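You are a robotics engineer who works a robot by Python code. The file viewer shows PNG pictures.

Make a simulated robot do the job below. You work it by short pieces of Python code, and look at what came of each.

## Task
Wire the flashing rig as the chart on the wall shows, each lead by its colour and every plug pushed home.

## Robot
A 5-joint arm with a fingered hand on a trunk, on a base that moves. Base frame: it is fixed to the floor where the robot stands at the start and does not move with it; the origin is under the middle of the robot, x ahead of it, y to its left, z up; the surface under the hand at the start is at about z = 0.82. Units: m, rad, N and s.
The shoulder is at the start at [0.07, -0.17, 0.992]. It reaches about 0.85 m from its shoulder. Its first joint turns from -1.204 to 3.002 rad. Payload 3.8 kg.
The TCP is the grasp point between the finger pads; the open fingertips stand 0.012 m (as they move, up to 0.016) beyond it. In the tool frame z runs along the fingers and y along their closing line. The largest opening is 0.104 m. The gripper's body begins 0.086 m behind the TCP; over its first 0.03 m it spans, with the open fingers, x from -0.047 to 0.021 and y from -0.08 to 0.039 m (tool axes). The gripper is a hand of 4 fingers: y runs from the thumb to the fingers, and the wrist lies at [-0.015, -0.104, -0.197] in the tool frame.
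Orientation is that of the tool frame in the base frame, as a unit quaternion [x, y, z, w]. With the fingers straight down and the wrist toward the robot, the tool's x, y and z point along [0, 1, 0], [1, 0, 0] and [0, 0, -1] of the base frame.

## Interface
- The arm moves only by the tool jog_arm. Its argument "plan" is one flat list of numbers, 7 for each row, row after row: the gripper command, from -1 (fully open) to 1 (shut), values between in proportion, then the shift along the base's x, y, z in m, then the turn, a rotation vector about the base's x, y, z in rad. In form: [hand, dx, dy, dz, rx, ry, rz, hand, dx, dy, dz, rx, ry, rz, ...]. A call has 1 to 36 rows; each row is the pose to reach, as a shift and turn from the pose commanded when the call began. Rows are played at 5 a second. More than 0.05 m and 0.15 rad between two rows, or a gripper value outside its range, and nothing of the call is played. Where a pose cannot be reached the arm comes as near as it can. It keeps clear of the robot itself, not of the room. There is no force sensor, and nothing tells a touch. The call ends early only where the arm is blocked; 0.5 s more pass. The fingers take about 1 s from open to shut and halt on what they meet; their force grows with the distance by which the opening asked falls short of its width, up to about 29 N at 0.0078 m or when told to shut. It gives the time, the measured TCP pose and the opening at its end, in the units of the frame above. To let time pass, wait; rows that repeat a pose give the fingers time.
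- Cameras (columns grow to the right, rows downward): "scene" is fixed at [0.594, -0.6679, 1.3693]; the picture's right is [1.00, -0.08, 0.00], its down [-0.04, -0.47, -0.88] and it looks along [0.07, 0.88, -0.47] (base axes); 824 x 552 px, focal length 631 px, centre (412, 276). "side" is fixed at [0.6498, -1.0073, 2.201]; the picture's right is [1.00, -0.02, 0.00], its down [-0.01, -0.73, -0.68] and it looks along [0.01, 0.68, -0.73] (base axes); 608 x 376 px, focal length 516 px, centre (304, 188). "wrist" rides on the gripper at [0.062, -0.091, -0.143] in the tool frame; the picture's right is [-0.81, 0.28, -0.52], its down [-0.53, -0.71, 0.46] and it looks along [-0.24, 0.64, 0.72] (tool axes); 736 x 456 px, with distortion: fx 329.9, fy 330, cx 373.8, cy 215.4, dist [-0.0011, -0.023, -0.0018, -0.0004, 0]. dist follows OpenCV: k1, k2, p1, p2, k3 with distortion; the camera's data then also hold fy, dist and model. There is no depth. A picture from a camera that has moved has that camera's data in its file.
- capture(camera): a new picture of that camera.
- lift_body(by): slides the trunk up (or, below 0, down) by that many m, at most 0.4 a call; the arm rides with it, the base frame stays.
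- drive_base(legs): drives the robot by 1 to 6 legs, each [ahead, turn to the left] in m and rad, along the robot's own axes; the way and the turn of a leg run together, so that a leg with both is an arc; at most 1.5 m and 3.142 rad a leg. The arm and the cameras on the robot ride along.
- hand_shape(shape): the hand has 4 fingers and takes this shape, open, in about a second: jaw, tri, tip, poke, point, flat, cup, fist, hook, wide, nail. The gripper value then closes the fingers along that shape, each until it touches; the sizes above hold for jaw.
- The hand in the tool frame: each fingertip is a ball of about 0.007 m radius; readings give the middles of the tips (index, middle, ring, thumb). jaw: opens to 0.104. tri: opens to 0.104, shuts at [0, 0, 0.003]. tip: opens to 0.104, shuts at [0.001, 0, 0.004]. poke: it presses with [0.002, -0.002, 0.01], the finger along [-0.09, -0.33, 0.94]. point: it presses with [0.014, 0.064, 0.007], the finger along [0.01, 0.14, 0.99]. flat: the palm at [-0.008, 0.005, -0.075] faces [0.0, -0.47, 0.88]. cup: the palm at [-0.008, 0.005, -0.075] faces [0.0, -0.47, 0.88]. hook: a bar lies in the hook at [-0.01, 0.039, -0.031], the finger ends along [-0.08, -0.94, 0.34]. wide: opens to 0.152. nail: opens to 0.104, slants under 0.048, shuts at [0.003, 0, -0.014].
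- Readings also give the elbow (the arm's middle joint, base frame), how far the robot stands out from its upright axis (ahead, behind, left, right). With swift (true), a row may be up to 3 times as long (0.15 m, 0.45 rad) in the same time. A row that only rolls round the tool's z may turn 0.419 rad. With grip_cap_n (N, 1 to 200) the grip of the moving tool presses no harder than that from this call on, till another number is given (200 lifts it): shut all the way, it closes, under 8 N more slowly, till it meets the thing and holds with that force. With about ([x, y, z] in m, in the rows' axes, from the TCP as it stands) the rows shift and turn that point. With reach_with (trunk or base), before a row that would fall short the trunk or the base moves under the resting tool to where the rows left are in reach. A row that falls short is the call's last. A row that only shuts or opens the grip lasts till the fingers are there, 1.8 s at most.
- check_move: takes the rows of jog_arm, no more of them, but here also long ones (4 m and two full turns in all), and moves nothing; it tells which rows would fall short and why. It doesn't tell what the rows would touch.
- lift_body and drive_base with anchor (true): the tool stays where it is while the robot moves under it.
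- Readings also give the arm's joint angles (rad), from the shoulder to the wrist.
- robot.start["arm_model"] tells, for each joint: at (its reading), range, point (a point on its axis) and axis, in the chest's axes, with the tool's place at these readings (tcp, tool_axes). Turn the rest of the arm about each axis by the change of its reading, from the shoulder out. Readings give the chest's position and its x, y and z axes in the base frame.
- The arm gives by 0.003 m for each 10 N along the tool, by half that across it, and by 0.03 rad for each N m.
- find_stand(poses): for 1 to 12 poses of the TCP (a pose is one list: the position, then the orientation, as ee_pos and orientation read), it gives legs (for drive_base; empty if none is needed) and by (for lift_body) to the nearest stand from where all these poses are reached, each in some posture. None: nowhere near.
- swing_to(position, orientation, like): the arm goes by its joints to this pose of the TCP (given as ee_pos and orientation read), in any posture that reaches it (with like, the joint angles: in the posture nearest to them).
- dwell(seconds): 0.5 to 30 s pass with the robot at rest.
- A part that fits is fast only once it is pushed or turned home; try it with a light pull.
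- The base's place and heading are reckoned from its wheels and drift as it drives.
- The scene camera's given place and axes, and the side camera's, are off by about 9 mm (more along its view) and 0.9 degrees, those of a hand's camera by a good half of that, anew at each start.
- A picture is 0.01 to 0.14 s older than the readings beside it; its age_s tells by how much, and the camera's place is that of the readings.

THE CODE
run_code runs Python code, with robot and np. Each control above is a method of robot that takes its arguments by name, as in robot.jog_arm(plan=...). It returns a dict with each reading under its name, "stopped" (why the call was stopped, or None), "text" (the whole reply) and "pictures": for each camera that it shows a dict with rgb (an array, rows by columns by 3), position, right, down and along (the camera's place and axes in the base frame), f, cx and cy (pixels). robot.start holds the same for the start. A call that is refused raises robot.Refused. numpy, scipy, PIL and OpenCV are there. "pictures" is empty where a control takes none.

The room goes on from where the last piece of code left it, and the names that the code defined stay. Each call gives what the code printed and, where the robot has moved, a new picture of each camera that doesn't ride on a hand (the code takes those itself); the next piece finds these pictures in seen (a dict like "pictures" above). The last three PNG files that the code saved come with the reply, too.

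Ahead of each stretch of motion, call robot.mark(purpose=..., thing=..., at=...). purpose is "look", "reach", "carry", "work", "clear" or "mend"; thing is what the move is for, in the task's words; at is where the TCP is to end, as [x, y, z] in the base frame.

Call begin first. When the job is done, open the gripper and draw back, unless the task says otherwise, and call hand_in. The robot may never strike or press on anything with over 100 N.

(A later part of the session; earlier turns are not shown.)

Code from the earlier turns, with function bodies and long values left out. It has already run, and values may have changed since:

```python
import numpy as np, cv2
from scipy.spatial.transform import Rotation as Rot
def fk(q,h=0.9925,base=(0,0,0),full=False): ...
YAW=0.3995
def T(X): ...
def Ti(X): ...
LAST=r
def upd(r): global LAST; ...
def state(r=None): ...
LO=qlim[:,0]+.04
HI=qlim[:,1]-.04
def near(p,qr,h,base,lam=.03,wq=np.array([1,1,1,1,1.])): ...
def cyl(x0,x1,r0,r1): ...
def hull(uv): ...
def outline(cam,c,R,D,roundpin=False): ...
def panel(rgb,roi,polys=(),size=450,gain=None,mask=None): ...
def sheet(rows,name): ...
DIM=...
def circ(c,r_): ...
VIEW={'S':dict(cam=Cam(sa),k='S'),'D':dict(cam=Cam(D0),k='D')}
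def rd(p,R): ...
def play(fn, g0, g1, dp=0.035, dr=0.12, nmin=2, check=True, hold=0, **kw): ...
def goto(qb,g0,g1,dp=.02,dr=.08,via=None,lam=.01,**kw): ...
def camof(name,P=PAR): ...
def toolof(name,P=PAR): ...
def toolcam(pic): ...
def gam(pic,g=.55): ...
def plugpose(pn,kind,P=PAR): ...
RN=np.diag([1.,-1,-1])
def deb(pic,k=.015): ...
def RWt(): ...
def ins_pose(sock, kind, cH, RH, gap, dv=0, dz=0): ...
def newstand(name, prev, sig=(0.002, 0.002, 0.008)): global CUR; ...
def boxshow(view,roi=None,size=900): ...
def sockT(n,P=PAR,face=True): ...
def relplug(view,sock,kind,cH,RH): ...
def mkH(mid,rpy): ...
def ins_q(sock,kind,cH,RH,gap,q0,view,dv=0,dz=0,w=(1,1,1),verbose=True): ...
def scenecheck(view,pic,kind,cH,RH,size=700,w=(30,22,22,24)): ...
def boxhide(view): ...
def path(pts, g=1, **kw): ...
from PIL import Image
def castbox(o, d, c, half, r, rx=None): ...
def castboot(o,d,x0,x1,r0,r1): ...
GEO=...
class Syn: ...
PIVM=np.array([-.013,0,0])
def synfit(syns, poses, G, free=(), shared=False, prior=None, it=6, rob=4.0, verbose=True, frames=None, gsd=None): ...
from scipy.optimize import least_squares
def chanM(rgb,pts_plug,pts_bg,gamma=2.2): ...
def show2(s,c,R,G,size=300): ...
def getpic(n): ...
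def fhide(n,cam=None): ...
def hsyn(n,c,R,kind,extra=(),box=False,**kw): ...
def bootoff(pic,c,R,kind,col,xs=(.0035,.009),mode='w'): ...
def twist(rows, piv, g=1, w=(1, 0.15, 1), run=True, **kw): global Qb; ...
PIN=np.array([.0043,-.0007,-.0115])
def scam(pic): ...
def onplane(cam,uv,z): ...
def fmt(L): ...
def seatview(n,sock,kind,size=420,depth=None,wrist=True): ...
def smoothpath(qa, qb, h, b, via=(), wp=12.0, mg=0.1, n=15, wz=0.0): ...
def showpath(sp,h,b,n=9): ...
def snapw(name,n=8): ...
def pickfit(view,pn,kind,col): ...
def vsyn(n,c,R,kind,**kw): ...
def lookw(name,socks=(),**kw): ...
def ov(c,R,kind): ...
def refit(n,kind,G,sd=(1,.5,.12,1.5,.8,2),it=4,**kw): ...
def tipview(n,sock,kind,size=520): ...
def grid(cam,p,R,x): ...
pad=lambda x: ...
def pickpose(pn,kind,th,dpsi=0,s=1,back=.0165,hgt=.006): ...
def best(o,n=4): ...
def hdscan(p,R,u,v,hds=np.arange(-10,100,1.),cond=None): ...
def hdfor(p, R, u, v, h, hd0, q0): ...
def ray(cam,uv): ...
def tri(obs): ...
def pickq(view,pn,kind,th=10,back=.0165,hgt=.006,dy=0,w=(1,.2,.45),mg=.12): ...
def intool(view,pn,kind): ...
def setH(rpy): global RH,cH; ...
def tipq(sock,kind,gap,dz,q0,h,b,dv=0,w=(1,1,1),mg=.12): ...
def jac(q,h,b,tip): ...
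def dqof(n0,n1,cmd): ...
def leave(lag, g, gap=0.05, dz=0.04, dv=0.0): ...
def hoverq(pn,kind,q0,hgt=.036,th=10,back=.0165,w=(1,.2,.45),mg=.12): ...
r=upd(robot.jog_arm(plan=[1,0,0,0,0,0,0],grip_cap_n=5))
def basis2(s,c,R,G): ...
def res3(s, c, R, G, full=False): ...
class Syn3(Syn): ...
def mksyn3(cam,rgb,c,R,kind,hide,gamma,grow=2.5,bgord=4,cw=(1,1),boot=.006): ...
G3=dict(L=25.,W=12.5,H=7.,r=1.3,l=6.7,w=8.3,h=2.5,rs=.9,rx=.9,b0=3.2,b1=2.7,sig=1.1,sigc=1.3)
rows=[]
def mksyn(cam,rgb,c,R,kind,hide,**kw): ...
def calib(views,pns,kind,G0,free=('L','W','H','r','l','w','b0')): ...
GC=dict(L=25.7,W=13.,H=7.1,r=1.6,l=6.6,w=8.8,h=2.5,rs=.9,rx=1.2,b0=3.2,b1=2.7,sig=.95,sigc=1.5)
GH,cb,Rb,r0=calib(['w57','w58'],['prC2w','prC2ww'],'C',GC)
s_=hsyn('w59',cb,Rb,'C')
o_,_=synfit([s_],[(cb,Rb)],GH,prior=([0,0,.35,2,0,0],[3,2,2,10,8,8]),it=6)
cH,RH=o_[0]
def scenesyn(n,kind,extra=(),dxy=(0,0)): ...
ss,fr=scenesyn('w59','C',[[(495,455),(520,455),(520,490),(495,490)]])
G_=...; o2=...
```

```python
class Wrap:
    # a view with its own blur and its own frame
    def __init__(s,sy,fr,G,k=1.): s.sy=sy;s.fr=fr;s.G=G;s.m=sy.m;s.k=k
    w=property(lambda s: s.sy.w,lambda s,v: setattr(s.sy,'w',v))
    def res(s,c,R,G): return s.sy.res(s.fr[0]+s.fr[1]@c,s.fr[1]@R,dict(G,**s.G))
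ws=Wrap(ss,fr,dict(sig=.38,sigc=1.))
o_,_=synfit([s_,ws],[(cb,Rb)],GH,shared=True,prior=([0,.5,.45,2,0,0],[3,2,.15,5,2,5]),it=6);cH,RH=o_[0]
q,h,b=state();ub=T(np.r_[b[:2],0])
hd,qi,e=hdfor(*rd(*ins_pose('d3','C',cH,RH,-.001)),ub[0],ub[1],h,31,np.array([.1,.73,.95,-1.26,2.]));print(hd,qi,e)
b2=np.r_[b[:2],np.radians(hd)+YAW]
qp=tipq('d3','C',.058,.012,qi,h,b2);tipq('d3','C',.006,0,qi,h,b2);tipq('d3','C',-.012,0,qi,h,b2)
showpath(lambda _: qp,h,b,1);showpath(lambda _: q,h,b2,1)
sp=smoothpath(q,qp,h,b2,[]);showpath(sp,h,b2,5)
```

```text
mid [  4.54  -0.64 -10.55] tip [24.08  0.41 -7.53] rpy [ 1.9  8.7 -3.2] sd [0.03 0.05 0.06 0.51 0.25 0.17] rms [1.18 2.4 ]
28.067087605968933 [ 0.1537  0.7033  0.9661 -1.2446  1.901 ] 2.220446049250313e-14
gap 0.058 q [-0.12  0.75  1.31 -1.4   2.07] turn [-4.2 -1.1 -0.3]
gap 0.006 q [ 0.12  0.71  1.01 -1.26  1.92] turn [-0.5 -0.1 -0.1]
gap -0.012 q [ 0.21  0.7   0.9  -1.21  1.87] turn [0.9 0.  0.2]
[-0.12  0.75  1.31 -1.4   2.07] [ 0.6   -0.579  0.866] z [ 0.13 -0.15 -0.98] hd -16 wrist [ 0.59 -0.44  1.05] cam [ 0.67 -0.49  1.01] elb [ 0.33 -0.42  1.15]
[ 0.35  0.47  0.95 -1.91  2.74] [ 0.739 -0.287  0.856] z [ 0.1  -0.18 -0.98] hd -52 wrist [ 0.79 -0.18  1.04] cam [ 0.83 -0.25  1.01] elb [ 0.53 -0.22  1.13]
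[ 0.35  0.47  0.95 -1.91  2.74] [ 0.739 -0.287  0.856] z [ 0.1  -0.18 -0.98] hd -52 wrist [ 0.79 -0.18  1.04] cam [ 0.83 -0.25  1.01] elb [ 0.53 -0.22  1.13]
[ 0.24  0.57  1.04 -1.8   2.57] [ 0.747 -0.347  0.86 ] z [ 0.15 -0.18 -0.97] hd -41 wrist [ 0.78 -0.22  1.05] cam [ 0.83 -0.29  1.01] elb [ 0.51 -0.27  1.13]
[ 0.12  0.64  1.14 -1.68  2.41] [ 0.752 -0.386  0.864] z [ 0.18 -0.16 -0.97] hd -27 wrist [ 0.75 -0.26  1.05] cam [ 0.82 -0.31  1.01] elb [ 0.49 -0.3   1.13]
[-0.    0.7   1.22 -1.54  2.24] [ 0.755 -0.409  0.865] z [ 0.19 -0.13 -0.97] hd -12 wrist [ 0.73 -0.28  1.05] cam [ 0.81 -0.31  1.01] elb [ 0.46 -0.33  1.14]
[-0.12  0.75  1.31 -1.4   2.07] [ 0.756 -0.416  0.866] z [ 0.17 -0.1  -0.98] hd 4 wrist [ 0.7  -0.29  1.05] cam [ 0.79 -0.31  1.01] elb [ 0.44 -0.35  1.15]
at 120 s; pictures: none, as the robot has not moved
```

```python
qm=np.clip(near(Ti([.72,-.34,.885]),(q+qp)/2,h,b2,.02),LO+.08,HI-.08);sp=smoothpath(q,qm,h,b,[]);showpath(sp,h,b,3)
for t in (.5,1): showpath(lambda _: qm,h,b+(b2-b)*t,1)
play(lambda t: fk(sp(t),h,b),1,1,dp=.025,dr=.11)
r=upd(robot.drive_base(legs=[[0,float(b2[2]-state()[2][2])]]));print(r['stopped']);newstand('st8','st7',(.003,.003,.008));q,h,b=state();print(q,h,T(np.r_[b[:2],0]),np.degrees(b[2]-YAW))
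qp=tipq('d3','C',.055,.008,qi,h,b);pb=fk(qp,h,b)[0];sp=smoothpath(q,qp,h,b,[pb+Ti([-.03,0,.02])]);showpath(sp,h,b,4)
play(lambda t: fk(sp(t),h,b),1,1,dp=.025,dr=.11)
lookw('w60',['d3'],rngs=(8,4,2,1.5));Image.fromarray(w60['rgb']).save('w.png');print(LAST['fingertips'][0],LAST['fingertips'][3])
s_=hsyn('w60',cH,RH,'C');o_,_=synfit([s_],[(cH,RH)],GH,prior=(np.zeros(6),[1,.5,.12,1.5,1,3]),it=5);c_,R_=o_[0]
p,R=toolof('w60');print('boot in the scene picture',[bootoff(s60,p+R@c_,R@R_,'C','r',xs)[:2] for xs in ((.0035,.009),(.008,.013))])
sheet([s_.show(c_,R_,GH,380),scenecheck('w60',s60,'C',c_,R_,420,(34,22,22,24))],'syn.png')
```

```text
[ 0.35  0.47  0.95 -1.91  2.74] [ 0.626 -0.451  0.856] z [ 0.03 -0.2  -0.98] hd -71 wrist [ 0.71 -0.36  1.04] cam [ 0.73 -0.45  1.01] elb [ 0.45 -0.32  1.13]
[ 0.25  0.52  1.11 -1.91  2.56] [ 0.618 -0.469  0.865] z [ 0.05 -0.16 -0.99] hd -60 wrist [ 0.69 -0.37  1.05] cam [ 0.72 -0.45  1.01] elb [ 0.42 -0.34  1.12]
[ 0.14  0.59  1.26 -1.89  2.39] [ 0.604 -0.497  0.88 ] z [ 0.04 -0.16 -0.99] hd -48 wrist [ 0.66 -0.39  1.07] cam [ 0.71 -0.46  1.02] elb [ 0.39 -0.37  1.13]
[ 0.14  0.59  1.26 -1.89  2.39] [ 0.676 -0.423  0.88 ] z [ 0.07 -0.15 -0.99] hd -38 wrist [ 0.72 -0.3   1.07] cam [ 0.77 -0.37  1.02] elb [ 0.44 -0.33  1.13]
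[ 0.14  0.59  1.26 -1.89  2.39] [ 0.734 -0.337  0.88 ] z [ 0.09 -0.13 -0.99] hd -29 wrist [ 0.75 -0.21  1.07] cam [ 0.82 -0.27  1.02] elb [ 0.48 -0.28  1.13]
6 rows; stopped None err mm (bench axes) [-1.8763  0.6784 -0.8447] deg 0.23 gap 0.0082 h 1.401
None
[ 0.138  0.59   1.258 -1.892  2.386] 1.3993 [ 0.1937 -0.0343  0.    ] 28.080957817822856
gap 0.055 q [-0.1   0.74  1.29 -1.39  2.06] turn [-3.8 -1.  -0.3]
[ 0.14  0.59  1.26 -1.89  2.39] [ 0.733 -0.339  0.88 ] z [ 0.09 -0.13 -0.99] hd -29 wrist [ 0.75 -0.21  1.06] cam [ 0.82 -0.27  1.02] elb [ 0.48 -0.29  1.12]
[ 0.04  0.67  1.26 -1.75  2.28] [ 0.736 -0.391  0.878] z [ 0.11 -0.16 -0.98] hd -20 wrist [ 0.74 -0.26  1.06] cam [ 0.81 -0.3   1.02] elb [ 0.47 -0.32  1.13]
[-0.03  0.71  1.27 -1.57  2.17] [ 0.747 -0.412  0.87 ] z [ 0.14 -0.14 -0.98] hd -8 wrist [ 0.72 -0.28  1.05] cam [ 0.8  -0.31  1.01] elb [ 0.46 -0.34  1.14]
[-0.1   0.74  1.29 -1.39  2.06] [ 0.759 -0.416  0.862] z [ 0.17 -0.09 -0.98] hd 4 wrist [ 0.71 -0.29  1.04] cam [ 0.79 -0.31  1.  ] elb [ 0.45 -0.35  1.15]
8 rows; stopped None err mm (bench axes) [ 0.5883  2.3251 -0.4909] deg 0.32 gap 0.0082 h 1.4006
w60 drift [-0.8 -1.   0.6] noise [-0.   0.   0.2 -1.4 -2.  -0.1] edges 133 0.53 {'d3': array([-0.16, -0.18])}
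[0.0029, 0.0103, -0.0133] [0.0033, -0.013, -0.0142]
mid [  4.72  -0.91 -10.51] tip [24.25  0.11 -7.44] rpy [ 4.7  8.8 -3.3] sd [0.05 0.08 0.11 0.59 0.38 0.27] rms 1.68
boot in the scene picture [(np.float64(-2.35), np.float64(-2.81)), (np.float64(-1.17), np.float64(-1.69))]
at 125 s; pictures: scene, side, w.png, syn.png
```

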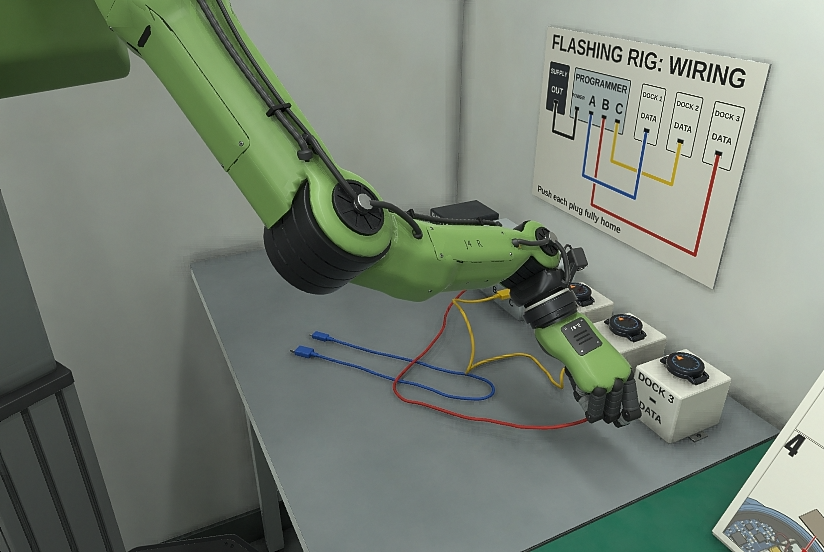

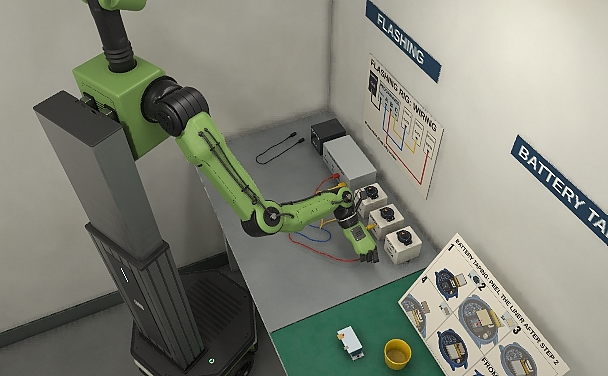

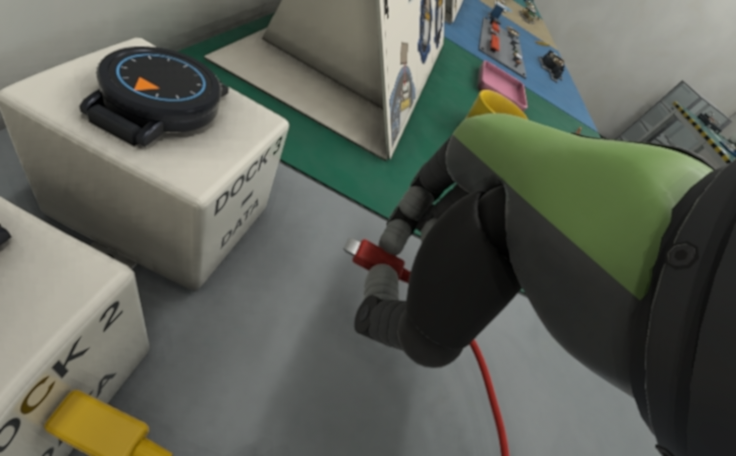

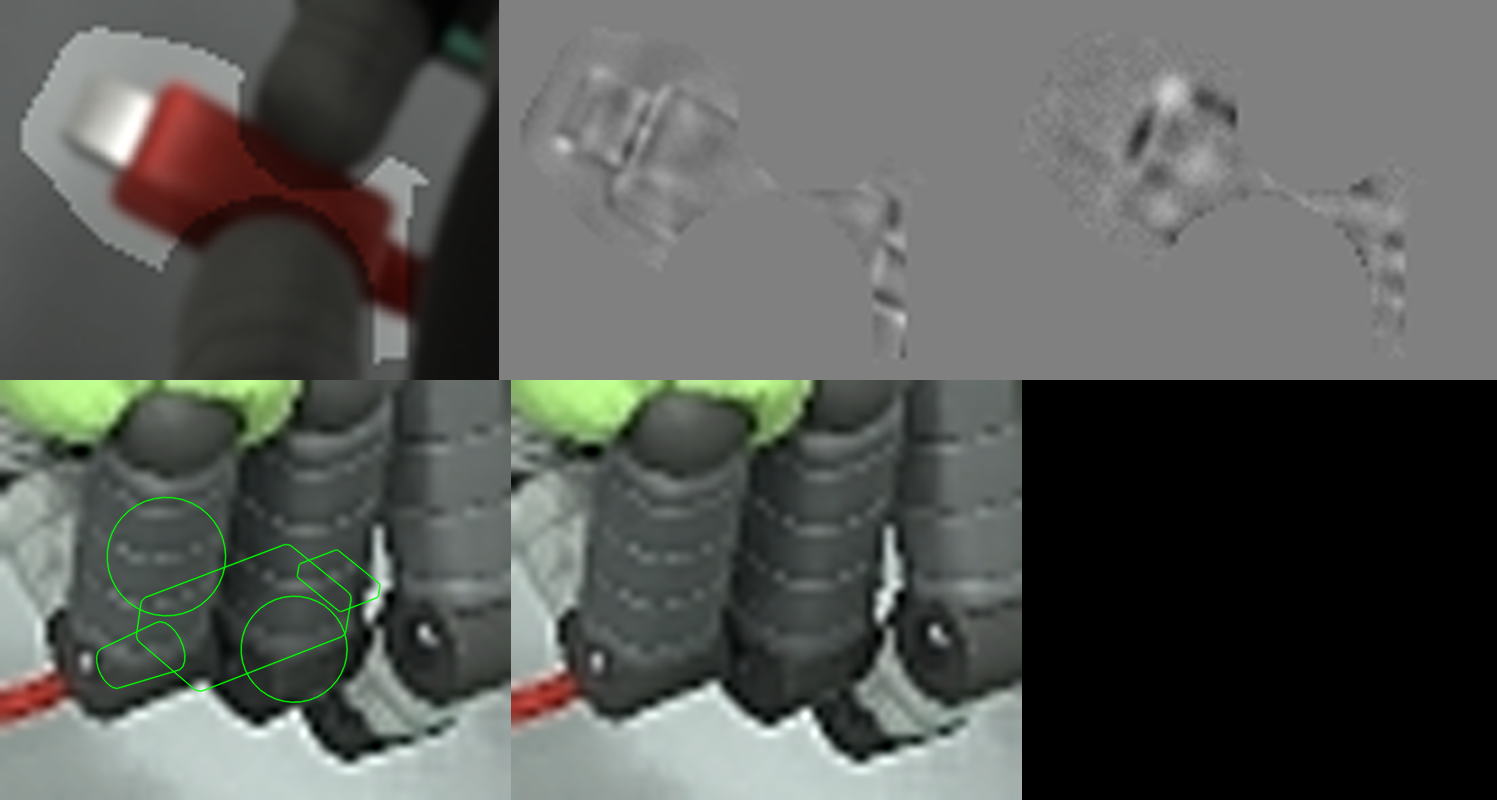

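```python
cH,RH=mkH((4.65,-.8,-10.52),(3.2,8.8,-3.3))
qn=ins_q('d3','C',cH,RH,.007,qi,'w60');goto(qn,1,1,dp=.012)
lookw('w61',stand=False,rngs=(6,3,1.2));relplug('w61','d3','C',cH,RH)
c_,R_=refit('w61','C',GH,sd=(1,.5,.12,.7,.8,2));relplug('w61','d3','C',c_,R_)
sheet([tipview('w61','d3','C')],'e.png'); boxshow('w61')
```

```text
gap 0.007 q [ 0.1163  0.7086  1.0174 -1.268   1.9183] pos err 0.0 turn left [ 0.54 -0.    0.01] margin 0.74
7 rows; stopped None err mm (bench axes) [ 0.088   0.1885 -2.4383] deg 0.2 gap 0.0074 h 1.4006
w61 drift [-0.8 -1.   0.6] noise [ 0.9  0.  -0.4 -3.  -1.  -0.8] edges 231 0.31 {}
w61 tip - socket (u,v,z) mm [-7.31  0.27 -0.75] roll,pitch,yaw [ 0.5 -0.   0.2]
mid [  4.51  -1.78 -10.38] tip [24.02 -1.82 -7.06] rpy [ 5.1  9.6 -0.3] sd [0.07 0.09 0.11 0.54 0.47 0.36] rms 2.23
w61 tip - socket (u,v,z) mm [-7.52  2.31 -1.28] roll,pitch,yaw [2.1 1.  3.2]
at 127 s; pictures: scene, side, e.png
```

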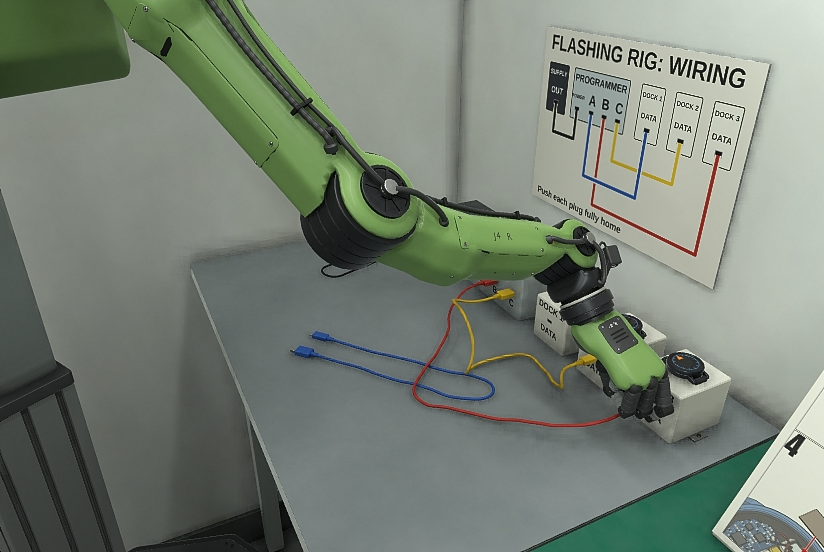

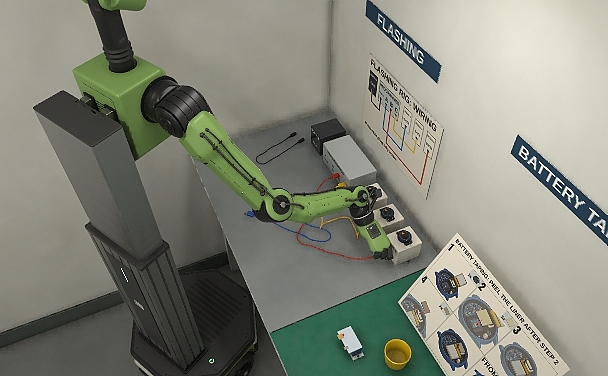

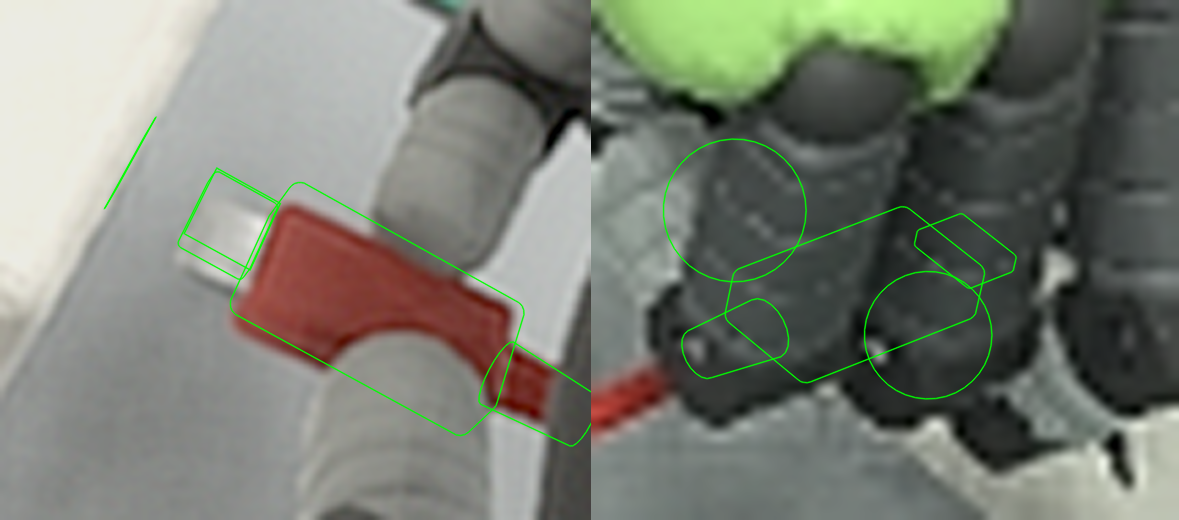

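```python
print(LAST['fingertips'][0],LAST['fingertips'][3])
s_=hsyn('w61',c_,R_,'C');o_,_=synfit([s_],[(c_,R_)],GH,prior=(np.zeros(6),[1,1,.2,3,1.5,3]),it=6);c2,R2=o_[0]
o_,_=synfit([s_],[(c_,R_)],GH,prior=(np.zeros(6),[2,2,2,8,8,8]),it=6)
s0_=hsyn('w60',cH,RH,'C');synfit([s0_],[(cH,RH)],GH,prior=(np.zeros(6),[2,2,2,8,8,8]),it=6)
sheet([[panel(gam(deb(w60),.7),[335,205,420,295],[],560),panel(gam(deb(w61),.7),[335,205,420,295],[],560),panel(gam(deb(w61),.7),[335,205,420,295],ov(c2,R2,'C'),560)],s_.show(c2,R2,GH,330)],'e.png')
```

```text
[0.0039, 0.0103, -0.0128] [0.0011, -0.0145, -0.0154]
mid [  4.47  -1.75 -10.26] tip [23.93 -1.76 -6.65] rpy [ 6.7 10.5 -0.6] sd [0.07 0.11 0.16 0.67 0.44 0.35] rms 1.68
mid [ 4.21 -1.26 -9.55] tip [23.64 -1.18 -5.77] rpy [ 5.6 11.  -0.8] sd [0.11 0.18 0.26 0.86 0.49 0.37] rms 1.69
mid [  4.82  -1.13 -10.82] tip [24.34 -0.1  -7.75] rpy [ 5.8  8.8 -3.4] sd [0.1  0.18 0.26 0.72 0.39 0.29] rms 1.67
at 127 s; pictures: e.png
```

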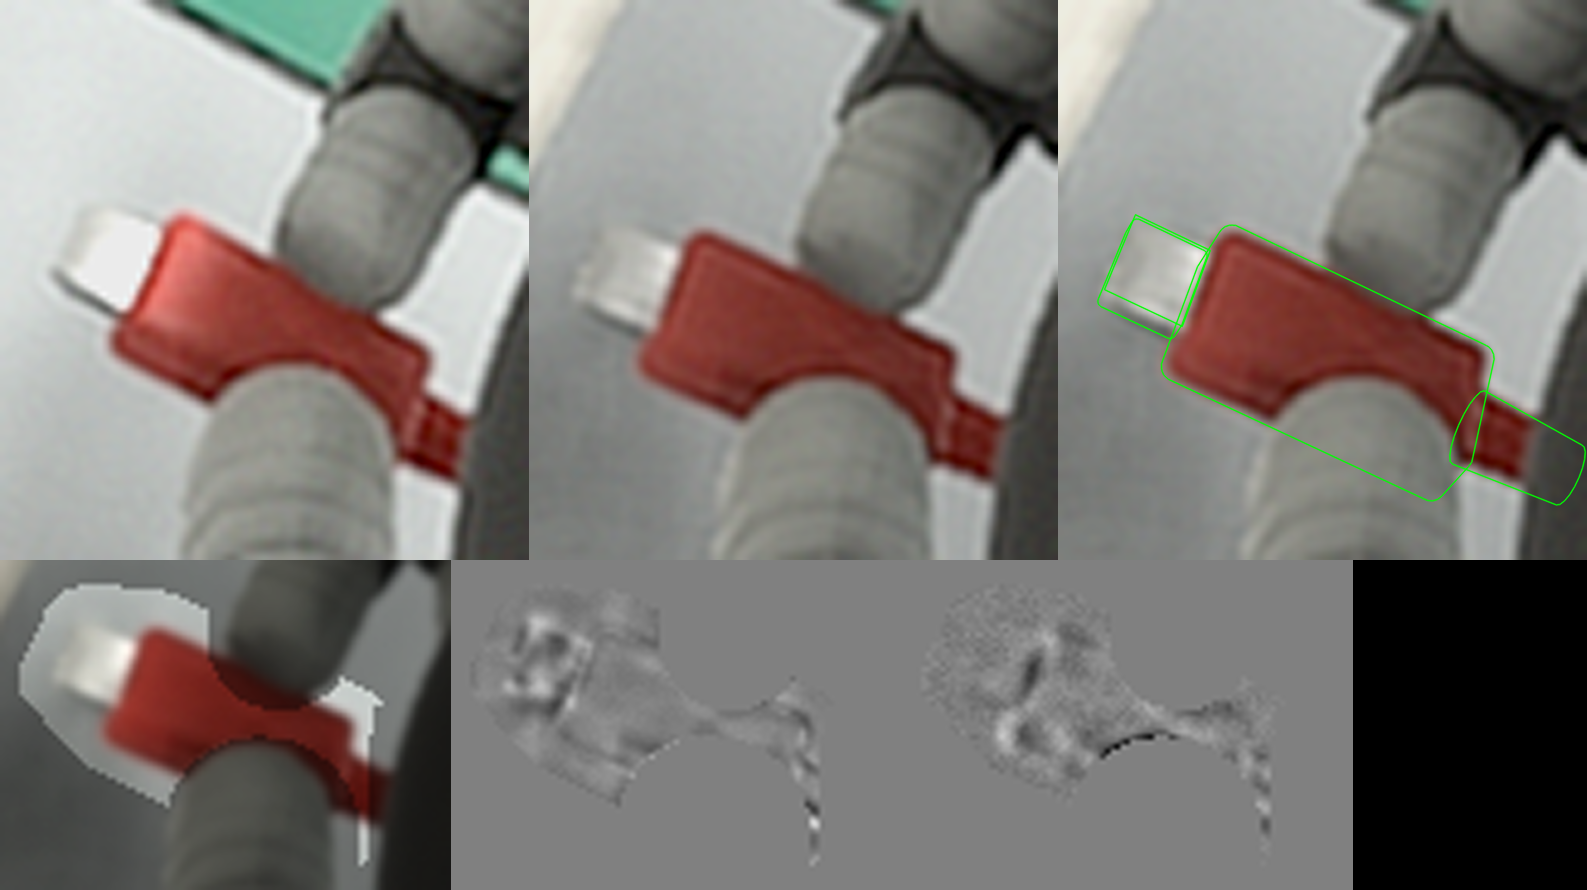

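```python
cH,RH=mkH((4.5,-1.8,-10.35),(5.5,9.9,-.4));relplug('w61','d3','C',cH,RH)
q,h,b=state();qn=ins_q('d3','C',cH,RH,.0025,q,'w61',dv=.0001,dz=.0001);pb=fk(qn,h,b)[0]
goto(qn,1,1,dp=.003,dr=.025,nmin=3)
lookw('w62',stand=False,rngs=(4,2.5,1.2));relplug('w62','d3','C',cH,RH);print(LAST['fingertips'][0],LAST['fingertips'][3])
c_,R_=refit('w62','C',GH,sd=(1,.5,.12,.7,.6,2),box=True);relplug('w62','d3','C',c_,R_)
sheet([tipview('w62','d3','C')[:1]+[boxshow('w62',size=520)]],'e.png')
```

```text
w61 tip - socket (u,v,z) mm [-7.53  2.31 -1.4 ] roll,pitch,yaw [2.5 1.2 3.2]
gap 0.0025 q [ 0.145   0.7055  0.9821 -1.2665  1.9506] pos err 0.0 turn left [ 3.23 -0.07  0.09] margin 0.74
5 rows; stopped None err mm (bench axes) [ 0.1452 -0.4604 -1.2776] deg 0.16 gap 0.0076 h 1.4006
w62 drift [-0.8 -1.   0.6] noise [-0.1  0.5 -1.  -2.9  0.1 -1.9] edges 214 0.4 {}
w62 tip - socket (u,v,z) mm [-2.71 -0.13 -0.52] roll,pitch,yaw [3.2 0.2 0.6]
[0.0034, 0.0108, -0.0133] [0.0011, -0.0145, -0.0154]
mid [  4.39  -1.57 -10.33] tip [23.9  -0.87 -7.04] rpy [ 5.4  9.5 -2.5] sd [0.06 0.08 0.11 0.51 0.37 0.31] rms 2.13
w62 tip - socket (u,v,z) mm [-2.82 -1.08 -0.4 ] roll,pitch,yaw [ 3.3 -0.2 -1.5]
at 128 s; pictures: scene, side, e.png
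```

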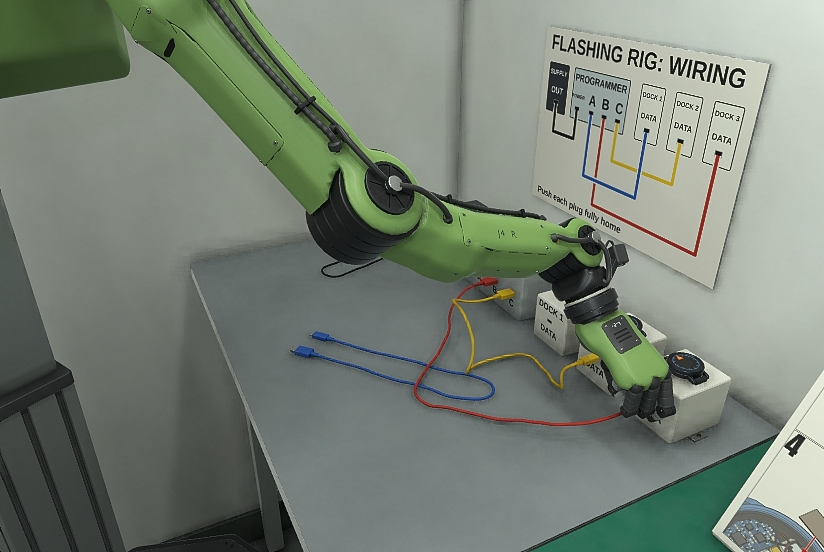

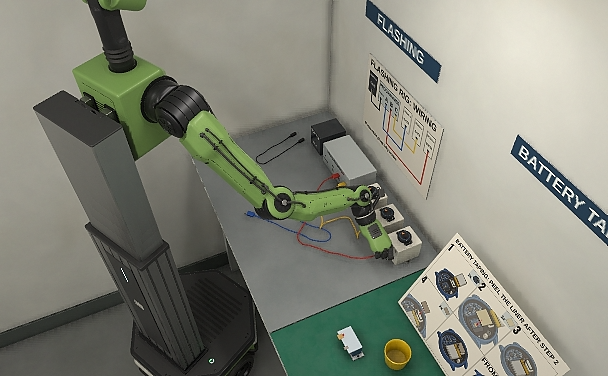

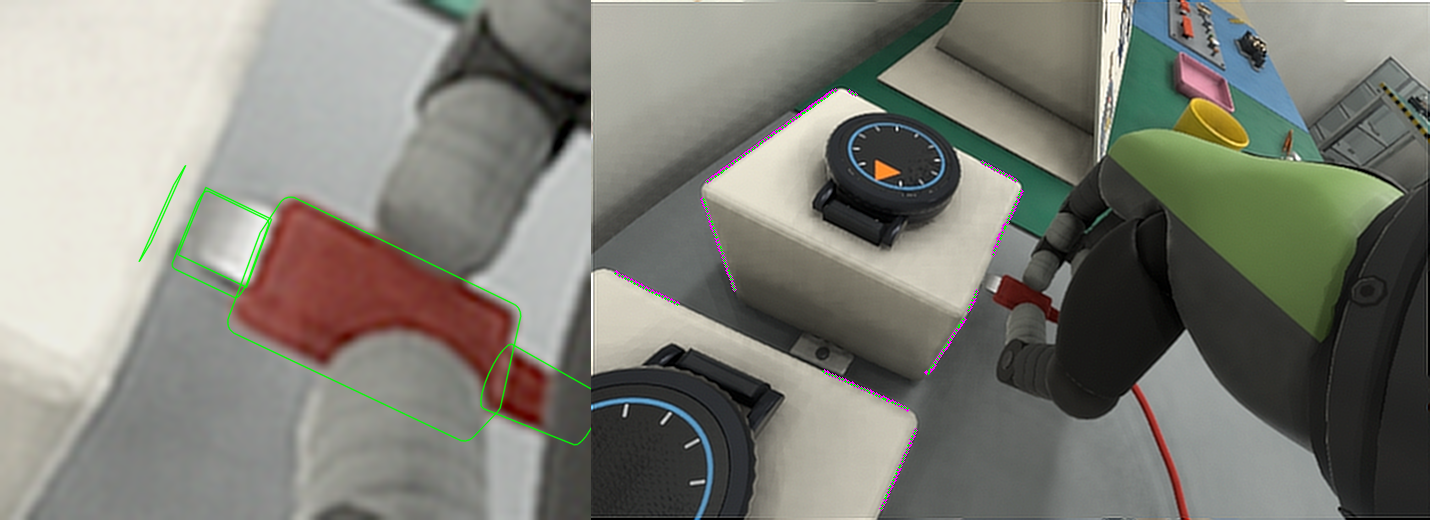

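```python
cH,RH=c_,R_
robot.mark(purpose='work',thing='red small plug into dock 3',at=[float(v) for v in (np.array(LAST['ee_pos'])+Ti([.012,0,0])).round(3)])
path([(1.1,.6,.25),(2.3,.95,.35)])
lookw('w63',stand=False,rngs=(4,2.5,1.2));relplug('w63','d3','C',cH,RH);print(LAST['fingertips'][0],LAST['fingertips'][3])
c_,R_=refit('w63','C',GH,sd=(1,.5,.12,.7,.5,2),box=True);tip,e=relplug('w63','d3','C',c_,R_)
sheet([tipview('w63','d3','C')[:1]],'e.png')
if np.abs(tip[1:]).max()<.00055:
    cH,RH=c_,R_;path([(u,v,z) for u,v,z in ((1.2,0,0),(2.4,0,0),(3.7,0,.1),(5,.1,.2),(6.3,.2,.3),(7.6,.2,.3))])
    lookw('w64',stand=False,rngs=(4,2.5,1.2));relplug('w64','d3','C',cH,RH);print(LAST['finger_gap'],LAST['fingertips'][0],LAST['fingertips'][3])
    sheet([tipview('w63','d3','C')[:1]+tipview('w64','d3','C')[:1],seatview('w64','d3','C',depth=0)],'e.png')
```

```text
w63 drift [-0.8 -1.   0.6] noise [ 0.3  0.2 -0.  -2.9  0.  -2.3] edges 210 0.36 {}
w63 tip - socket (u,v,z) mm [-0.54 -0.4   0.1 ] roll,pitch,yaw [ 3.5 -0.2 -1.5]
[0.0034, 0.0108, -0.0133] [0.0011, -0.0145, -0.0154]
mid [  4.45  -1.85 -10.33] tip [23.91 -1.43 -6.78] rpy [ 5.9 10.3 -1.8] sd [0.06 0.08 0.11 0.53 0.35 0.31] rms 2.14
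w63 tip - socket (u,v,z) mm [-0.48  0.14 -0.18] roll,pitch,yaw [ 3.9  0.6 -0.7]
w64 drift [-0.8 -1.   0.6] noise [ 0.8  1.2 -0.  -3.4 -0.8 -0.6] edges 208 0.43 {}
w64 tip - socket (u,v,z) mm [4.17 0.18 0.7 ] roll,pitch,yaw [ 4.5  0.6 -1. ]
0.0069 [0.0031, 0.0091, -0.013] [0.0005, -0.0135, -0.0146]
at 131 s; pictures: scene, side, e.png
```

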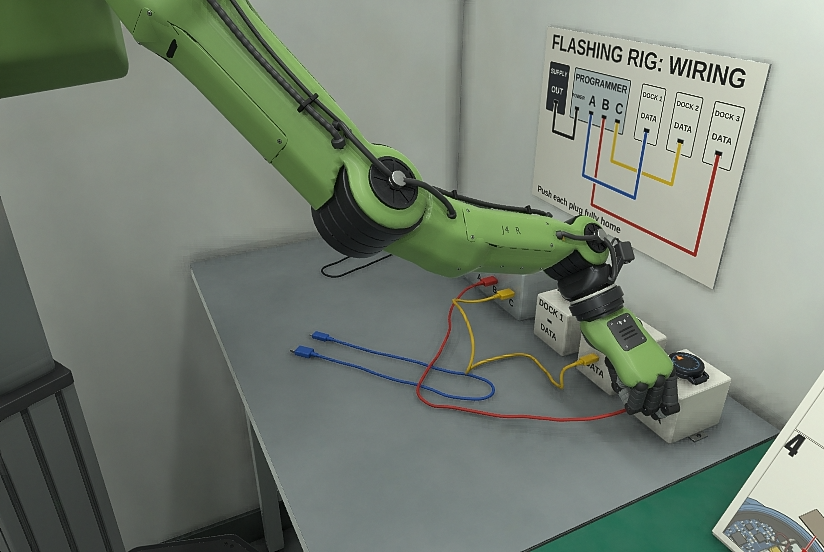

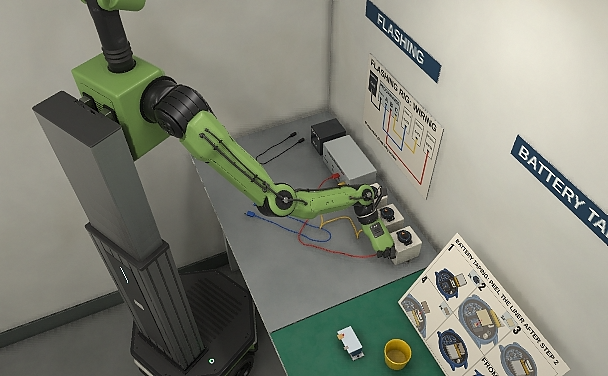

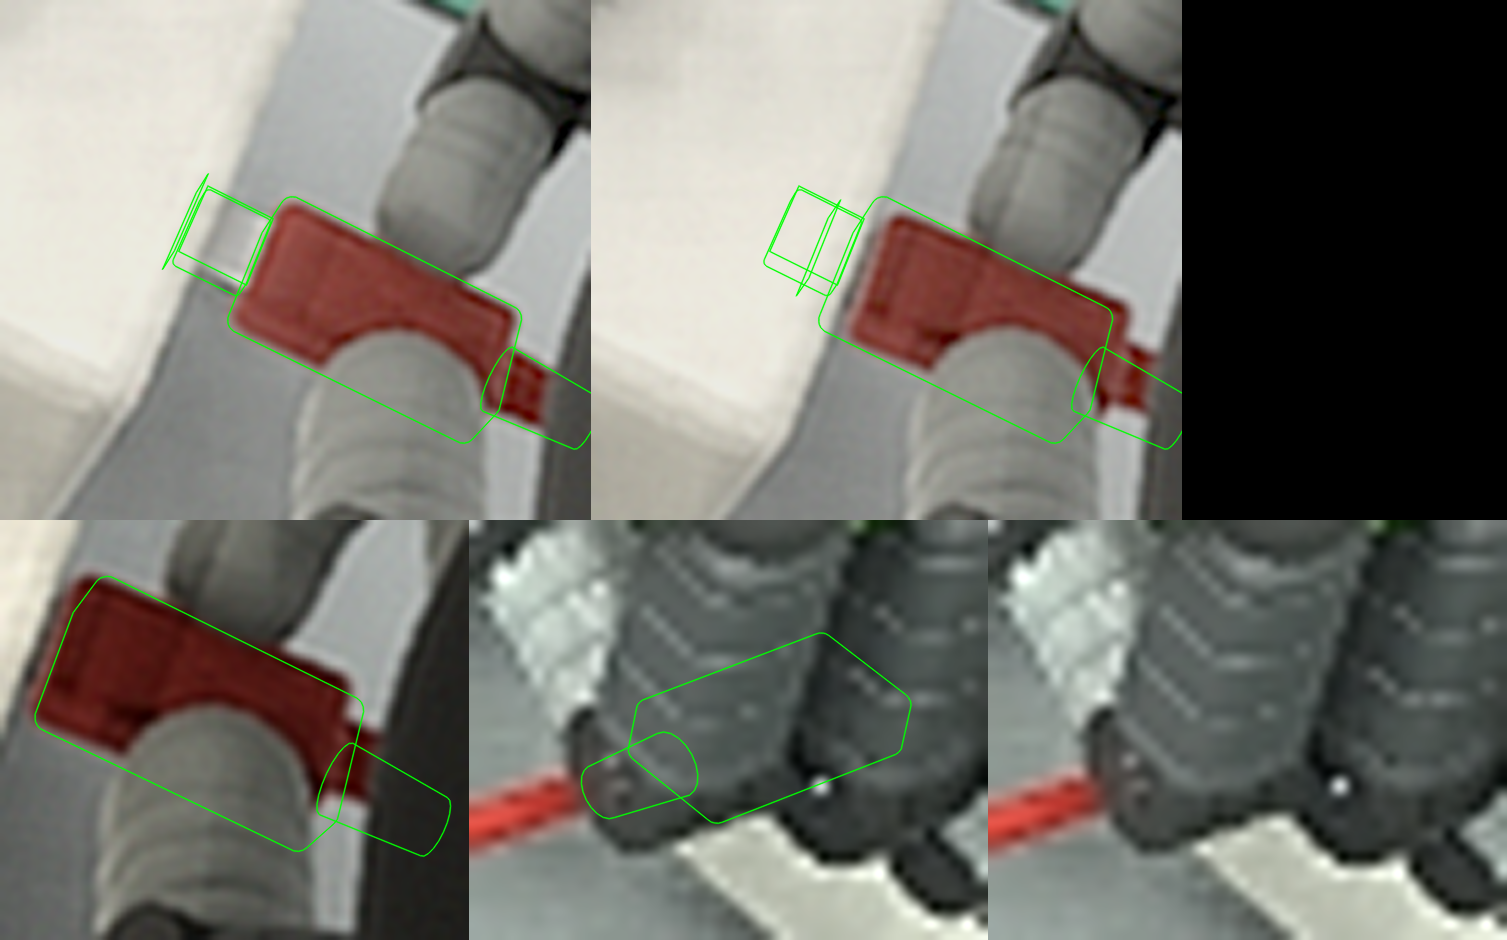

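```python
path([(.8,.2,-.6),(2,.4,-1.0),(3.3,.4,-1.1),(4.6,.4,-1.1),(5.8,.4,-1.1)])
lookw('w65',stand=False,rngs=(4,2.5,1.2));relplug('w65','d3','C',cH,RH);print(LAST['finger_gap'],LAST['fingertips'][0],LAST['fingertips'][3])
sheet([tipview('w64','d3','C')[:1]+tipview('w65','d3','C')[:1],seatview('w65','d3','C')],'e.png')
```

```text
w65 drift [-0.8 -1.   0.6] noise [ 0.6  0.2  0.3 -3.4 -1.2 -1.5] edges 185 0.23 {}
w65 tip - socket (u,v,z) mm [ 9.2 -0.6 -1.5] roll,pitch,yaw [ 5.1  0.4 -0.7]
0.007 [0.0028, 0.0102, -0.0141] [-0.0002, -0.0125, -0.0168]
at 133 s; pictures: scene, side, e.png
```

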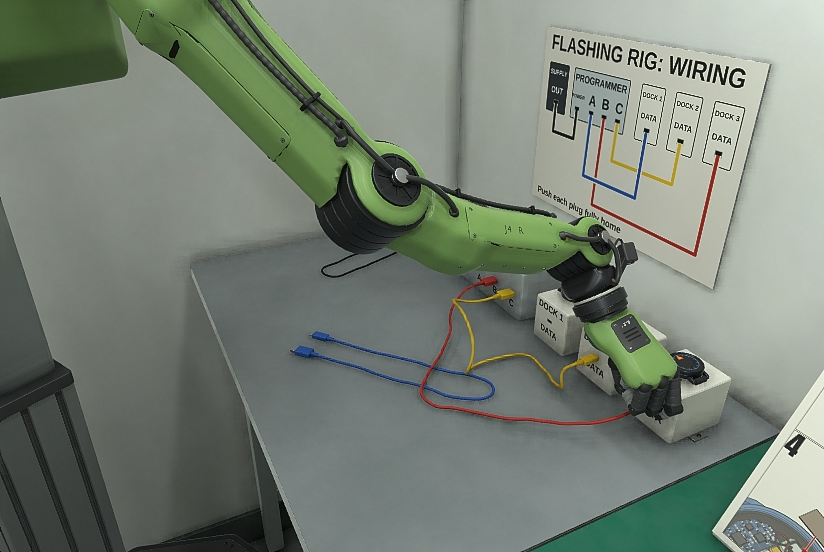

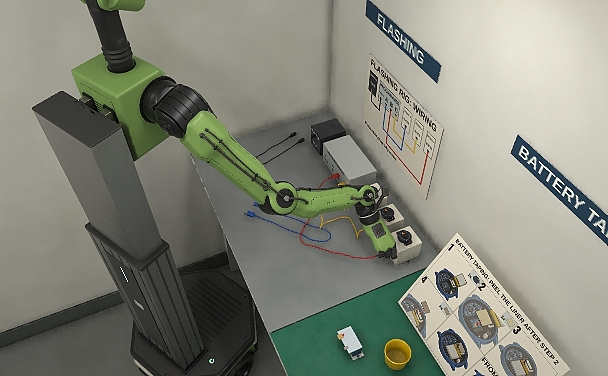

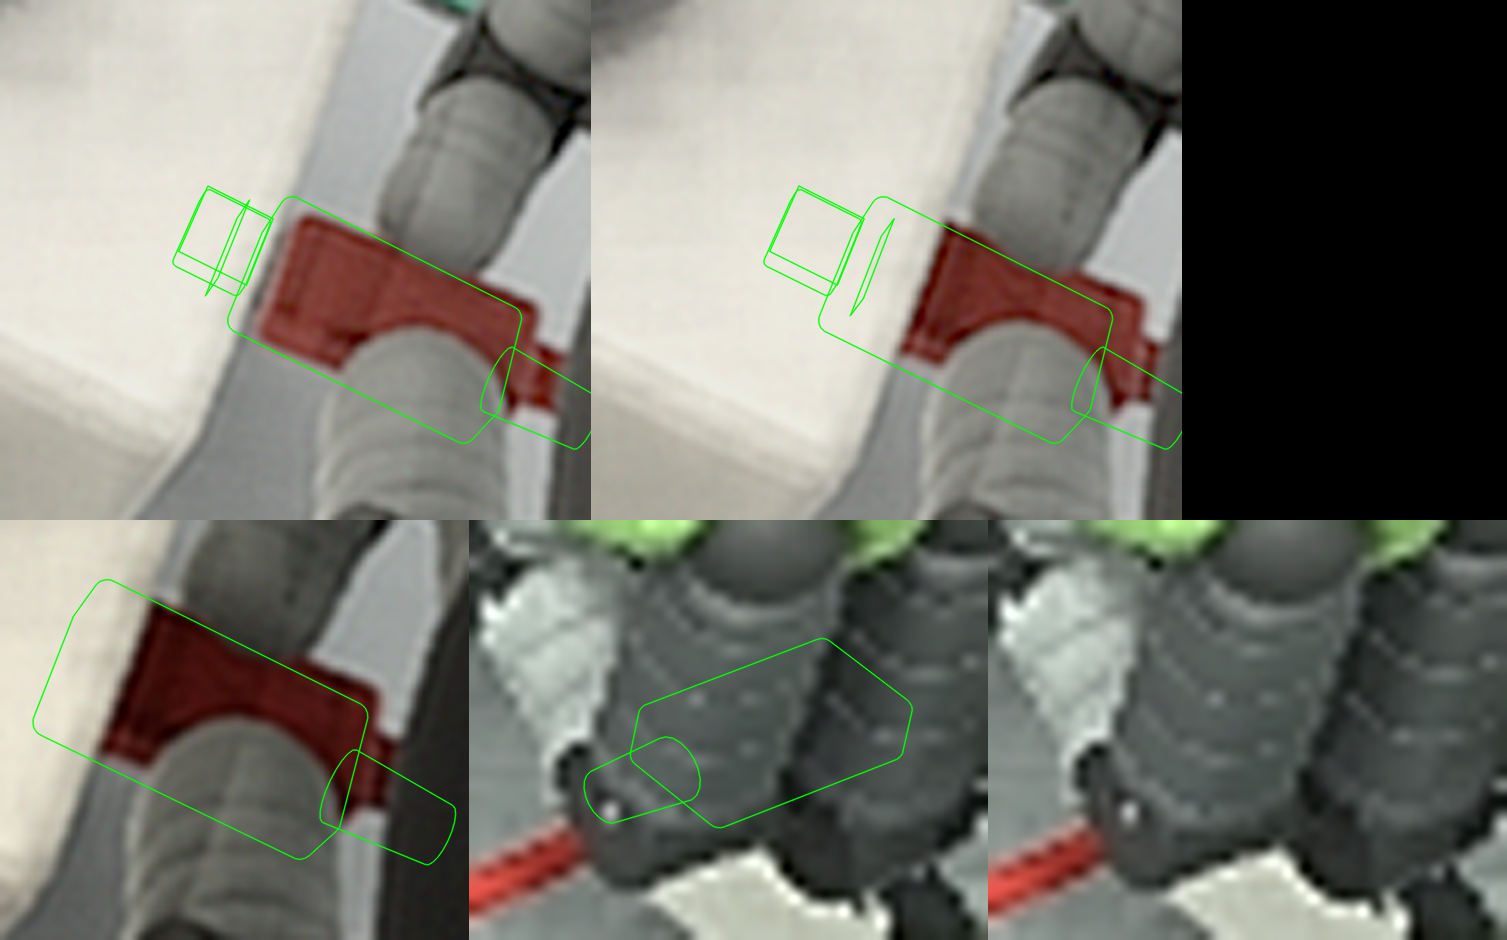

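```python
path([(.6,.7,.2),(1.3,1.4,.5),(2.1,1.8,.6),(3,1.8,.6)])
lookw('w66',stand=False,rngs=(4,2.5,1.2));relplug('w66','d3','C',cH,RH);print(LAST['finger_gap'],LAST['fingertips'][0],LAST['fingertips'][3])
sheet([seatview('w65','d3','C'),seatview('w66','d3','C')],'e.png')
```

```text
w66 drift [-0.8 -1.   0.6] noise [ 0.   0.4 -0.3 -3.5 -0.7 -0.5] edges 186 0.22 {}
w66 tip - socket (u,v,z) mm [10.01  1.   -0.93] roll,pitch,yaw [ 5.2  0.5 -0.8]
0.0068 [0.0028, 0.0102, -0.0141] [0.0009, -0.0125, -0.0151]
at 134 s; pictures: scene, side, e.png
```

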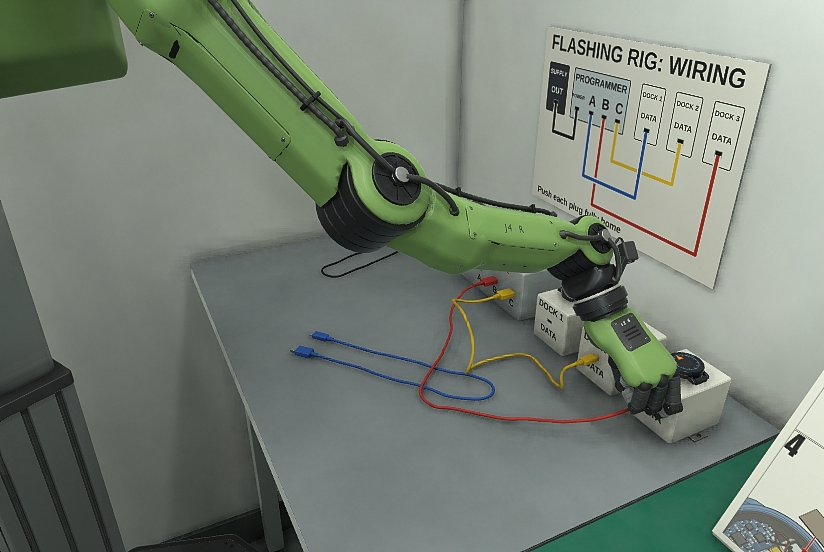

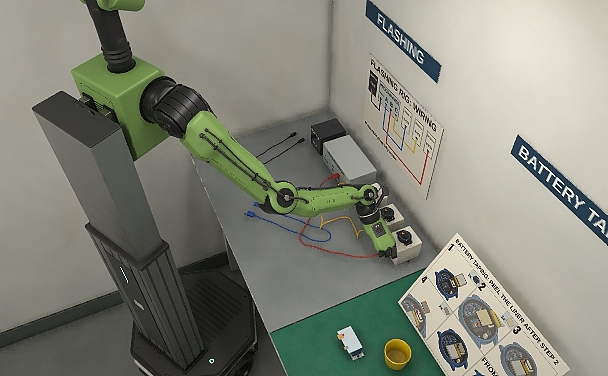

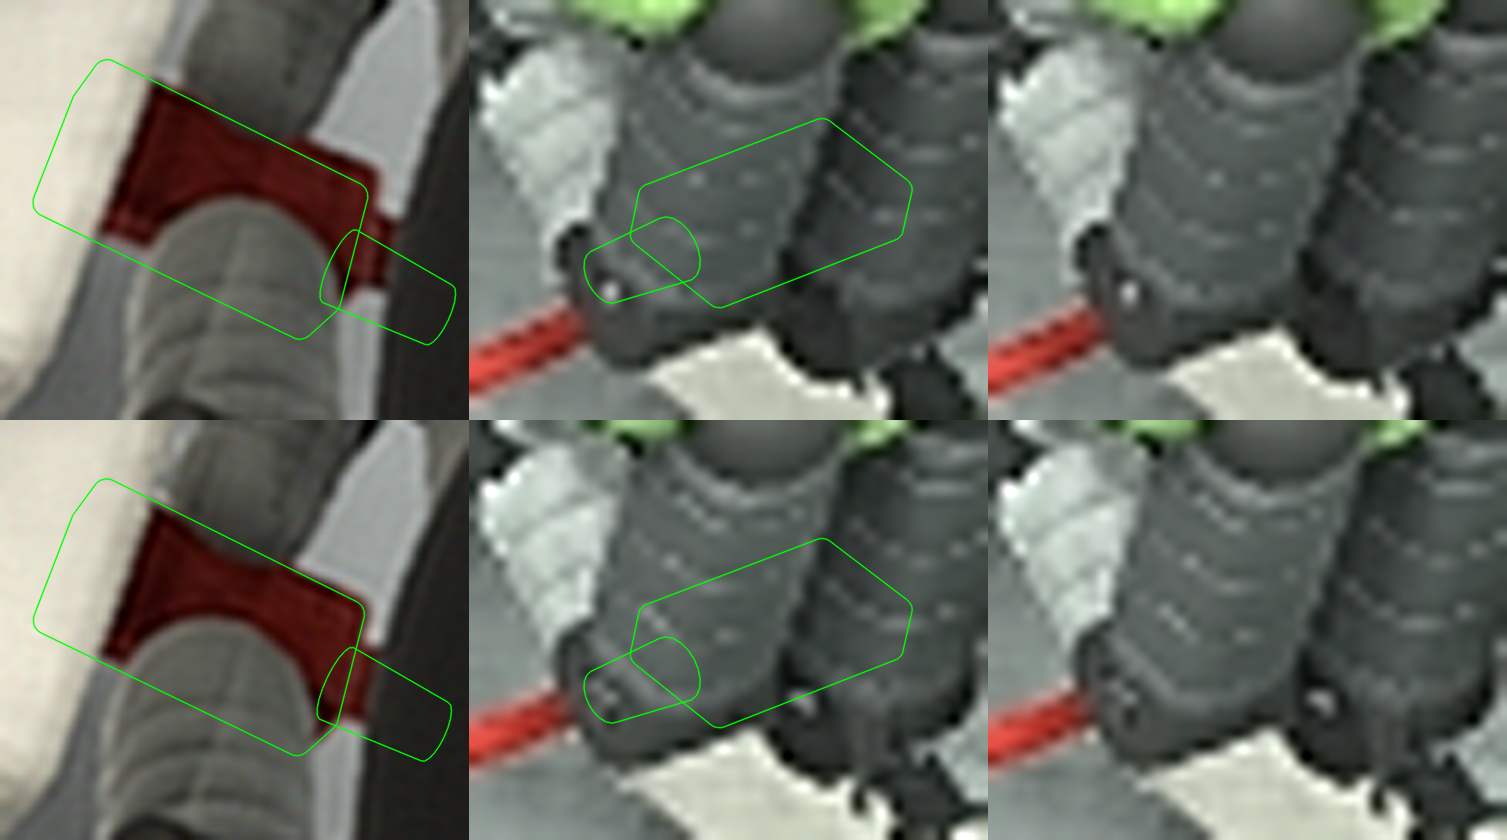

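```python
sheet([[panel(deb(x)['rgb'],[330,120,480,345],[],800,gain=1.5) for x in (w65,w66)]+[panel(s66['rgb'],[615,355,700,440],[],800,gain=1.3)]],'wz.png')
def seatfit(n,sock,kind,col,G,held=True,sd=(2,1,1,3,3,3),extra=()):
    # pose of a plug at its socket from one wrist picture; prints how far it is short of flush
    Q=RWt();c=Q@(sockT(sock)+[.00055,0,0]);cam=camof(n);s_=mksyn(cam,getpic(n)['rgb'],c-Q[:,0]*.012,Q,kind,fhide(n)+boxhide(n)+list(extra)) if False else None
    D=DIM[kind];ol=np.concatenate(outline(cam,c,Q,D,False)[:1]+[cam(c+cyl(-D[0],-D[0]-.006,.0033,.0029)@Q.T)]);roi=np.r_[np.floor(ol.min(0))-10,np.ceil(ol.max(0))+10];gr=lambda pl: hull(np.concatenate([circ(p_,2.5) for p_ in np.array(pl,float)]))
    front=hull(cam(c+np.array([[x,y,z] for x in (-.006,.012) for y in (-.016,.016) for z in (-.008,.008)])@Q.T))
    hide=[gr(pl) for pl in fhide(n)+boxhide(n)+list(extra)]+[front];rgb=getpic(n)['rgb'];pp=cam(c+np.array([[-x,y,D[2]/2] for x in (.021,.022,.023) for y in (-.004,-.003,-.002)])@Q.T);pb=cam(c+np.array([[-x,-D[1]/2-.004,D[2]/2] for x in (.024,.025,.026)])@Q.T)
    M=chanM(rgb,pp,pb,1.);M[0]=[.3,.59,.11];s_=Syn3(cam,rgb,roi,hide,1.,M,3,keep=hull(ol));s_.cw=np.array([.6,1])*100/np.percentile(s_.Y[s_.m],90,axis=0)
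    def f(x):
        R=Q@Rot.from_rotvec(np.radians(x[1:])).as_matrix();e=s_.res(c+Q[:,0]*x[0]*1e-3,R,G).ravel();return np.r_[e/8,x[1:]/[2,1.5,3]]
    r=least_squares(f,np.zeros(4)+.01,diff_step=None,x_scale=[.3,1,1,1],jac=lambda x: np.stack([(f(x+v)-f(x-v))/2/v.sum() for v in np.diag([.08,.5,.25,.25])],1),max_nfev=8)
    x=r.x;print(n,sock,'past flush by mm',round(x[0],2),'roll,pitch,yaw',x[1:].round(1));return s_.show(c+Q[:,0]*x[0]*1e-3,Q@Rot.from_rotvec(np.radians(x[1:])).as_matrix(),G,260)
GA3=dict(GC,L=25.44,W=17.,H=8.3,r=1.9,l=9,w=12.3,h=4.5,rs=.6,b0=3.5)
sheet([seatfit('w66','d3','C','r',GH)+seatfit('w30','d2','C','y',GH),seatfit('w29','d2','C','y',GH)+seatfit('w56','B','A','r',GA3),seatfit('w56','C','A','y',GA3)+seatfit('w55','B','A','r',GA3)],'e.png')
```

```text
Traceback (most recent call last):
  File "code149", line 14, in <module>
    sheet([seatfit('w66','d3','C','r',GH)+seatfit('w30','d2','C','y',GH),seatfit('w29','d2','C','y',GH)+seatfit('w56','B','A','r',GA3),seatfit('w56','C','A','y',GA3)+seatfit('w55','B','A','r',GA3)],'e.png')
           ~~~~~~~^^^^^^^^^^^^^^^^^^^^^^^
  File "code149", line 8, in seatfit
    M=chanM(rgb,pp,pb,1.);M[0]=[.3,.59,.11];s_=Syn3(cam,rgb,roi,hide,1.,M,3,keep=hull(ol));s_.cw=np.array([.6,1])*100/np.percentile(s_.Y[s_.m],90,axis=0)
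                                                                                                                      ~~~~~~~~~~~~~^^^^^^^^^^^^^^^^^^^^^^
IndexError: index -1 is out of bounds for axis 0 with size 0
at 134 s; pictures: wz.png
```

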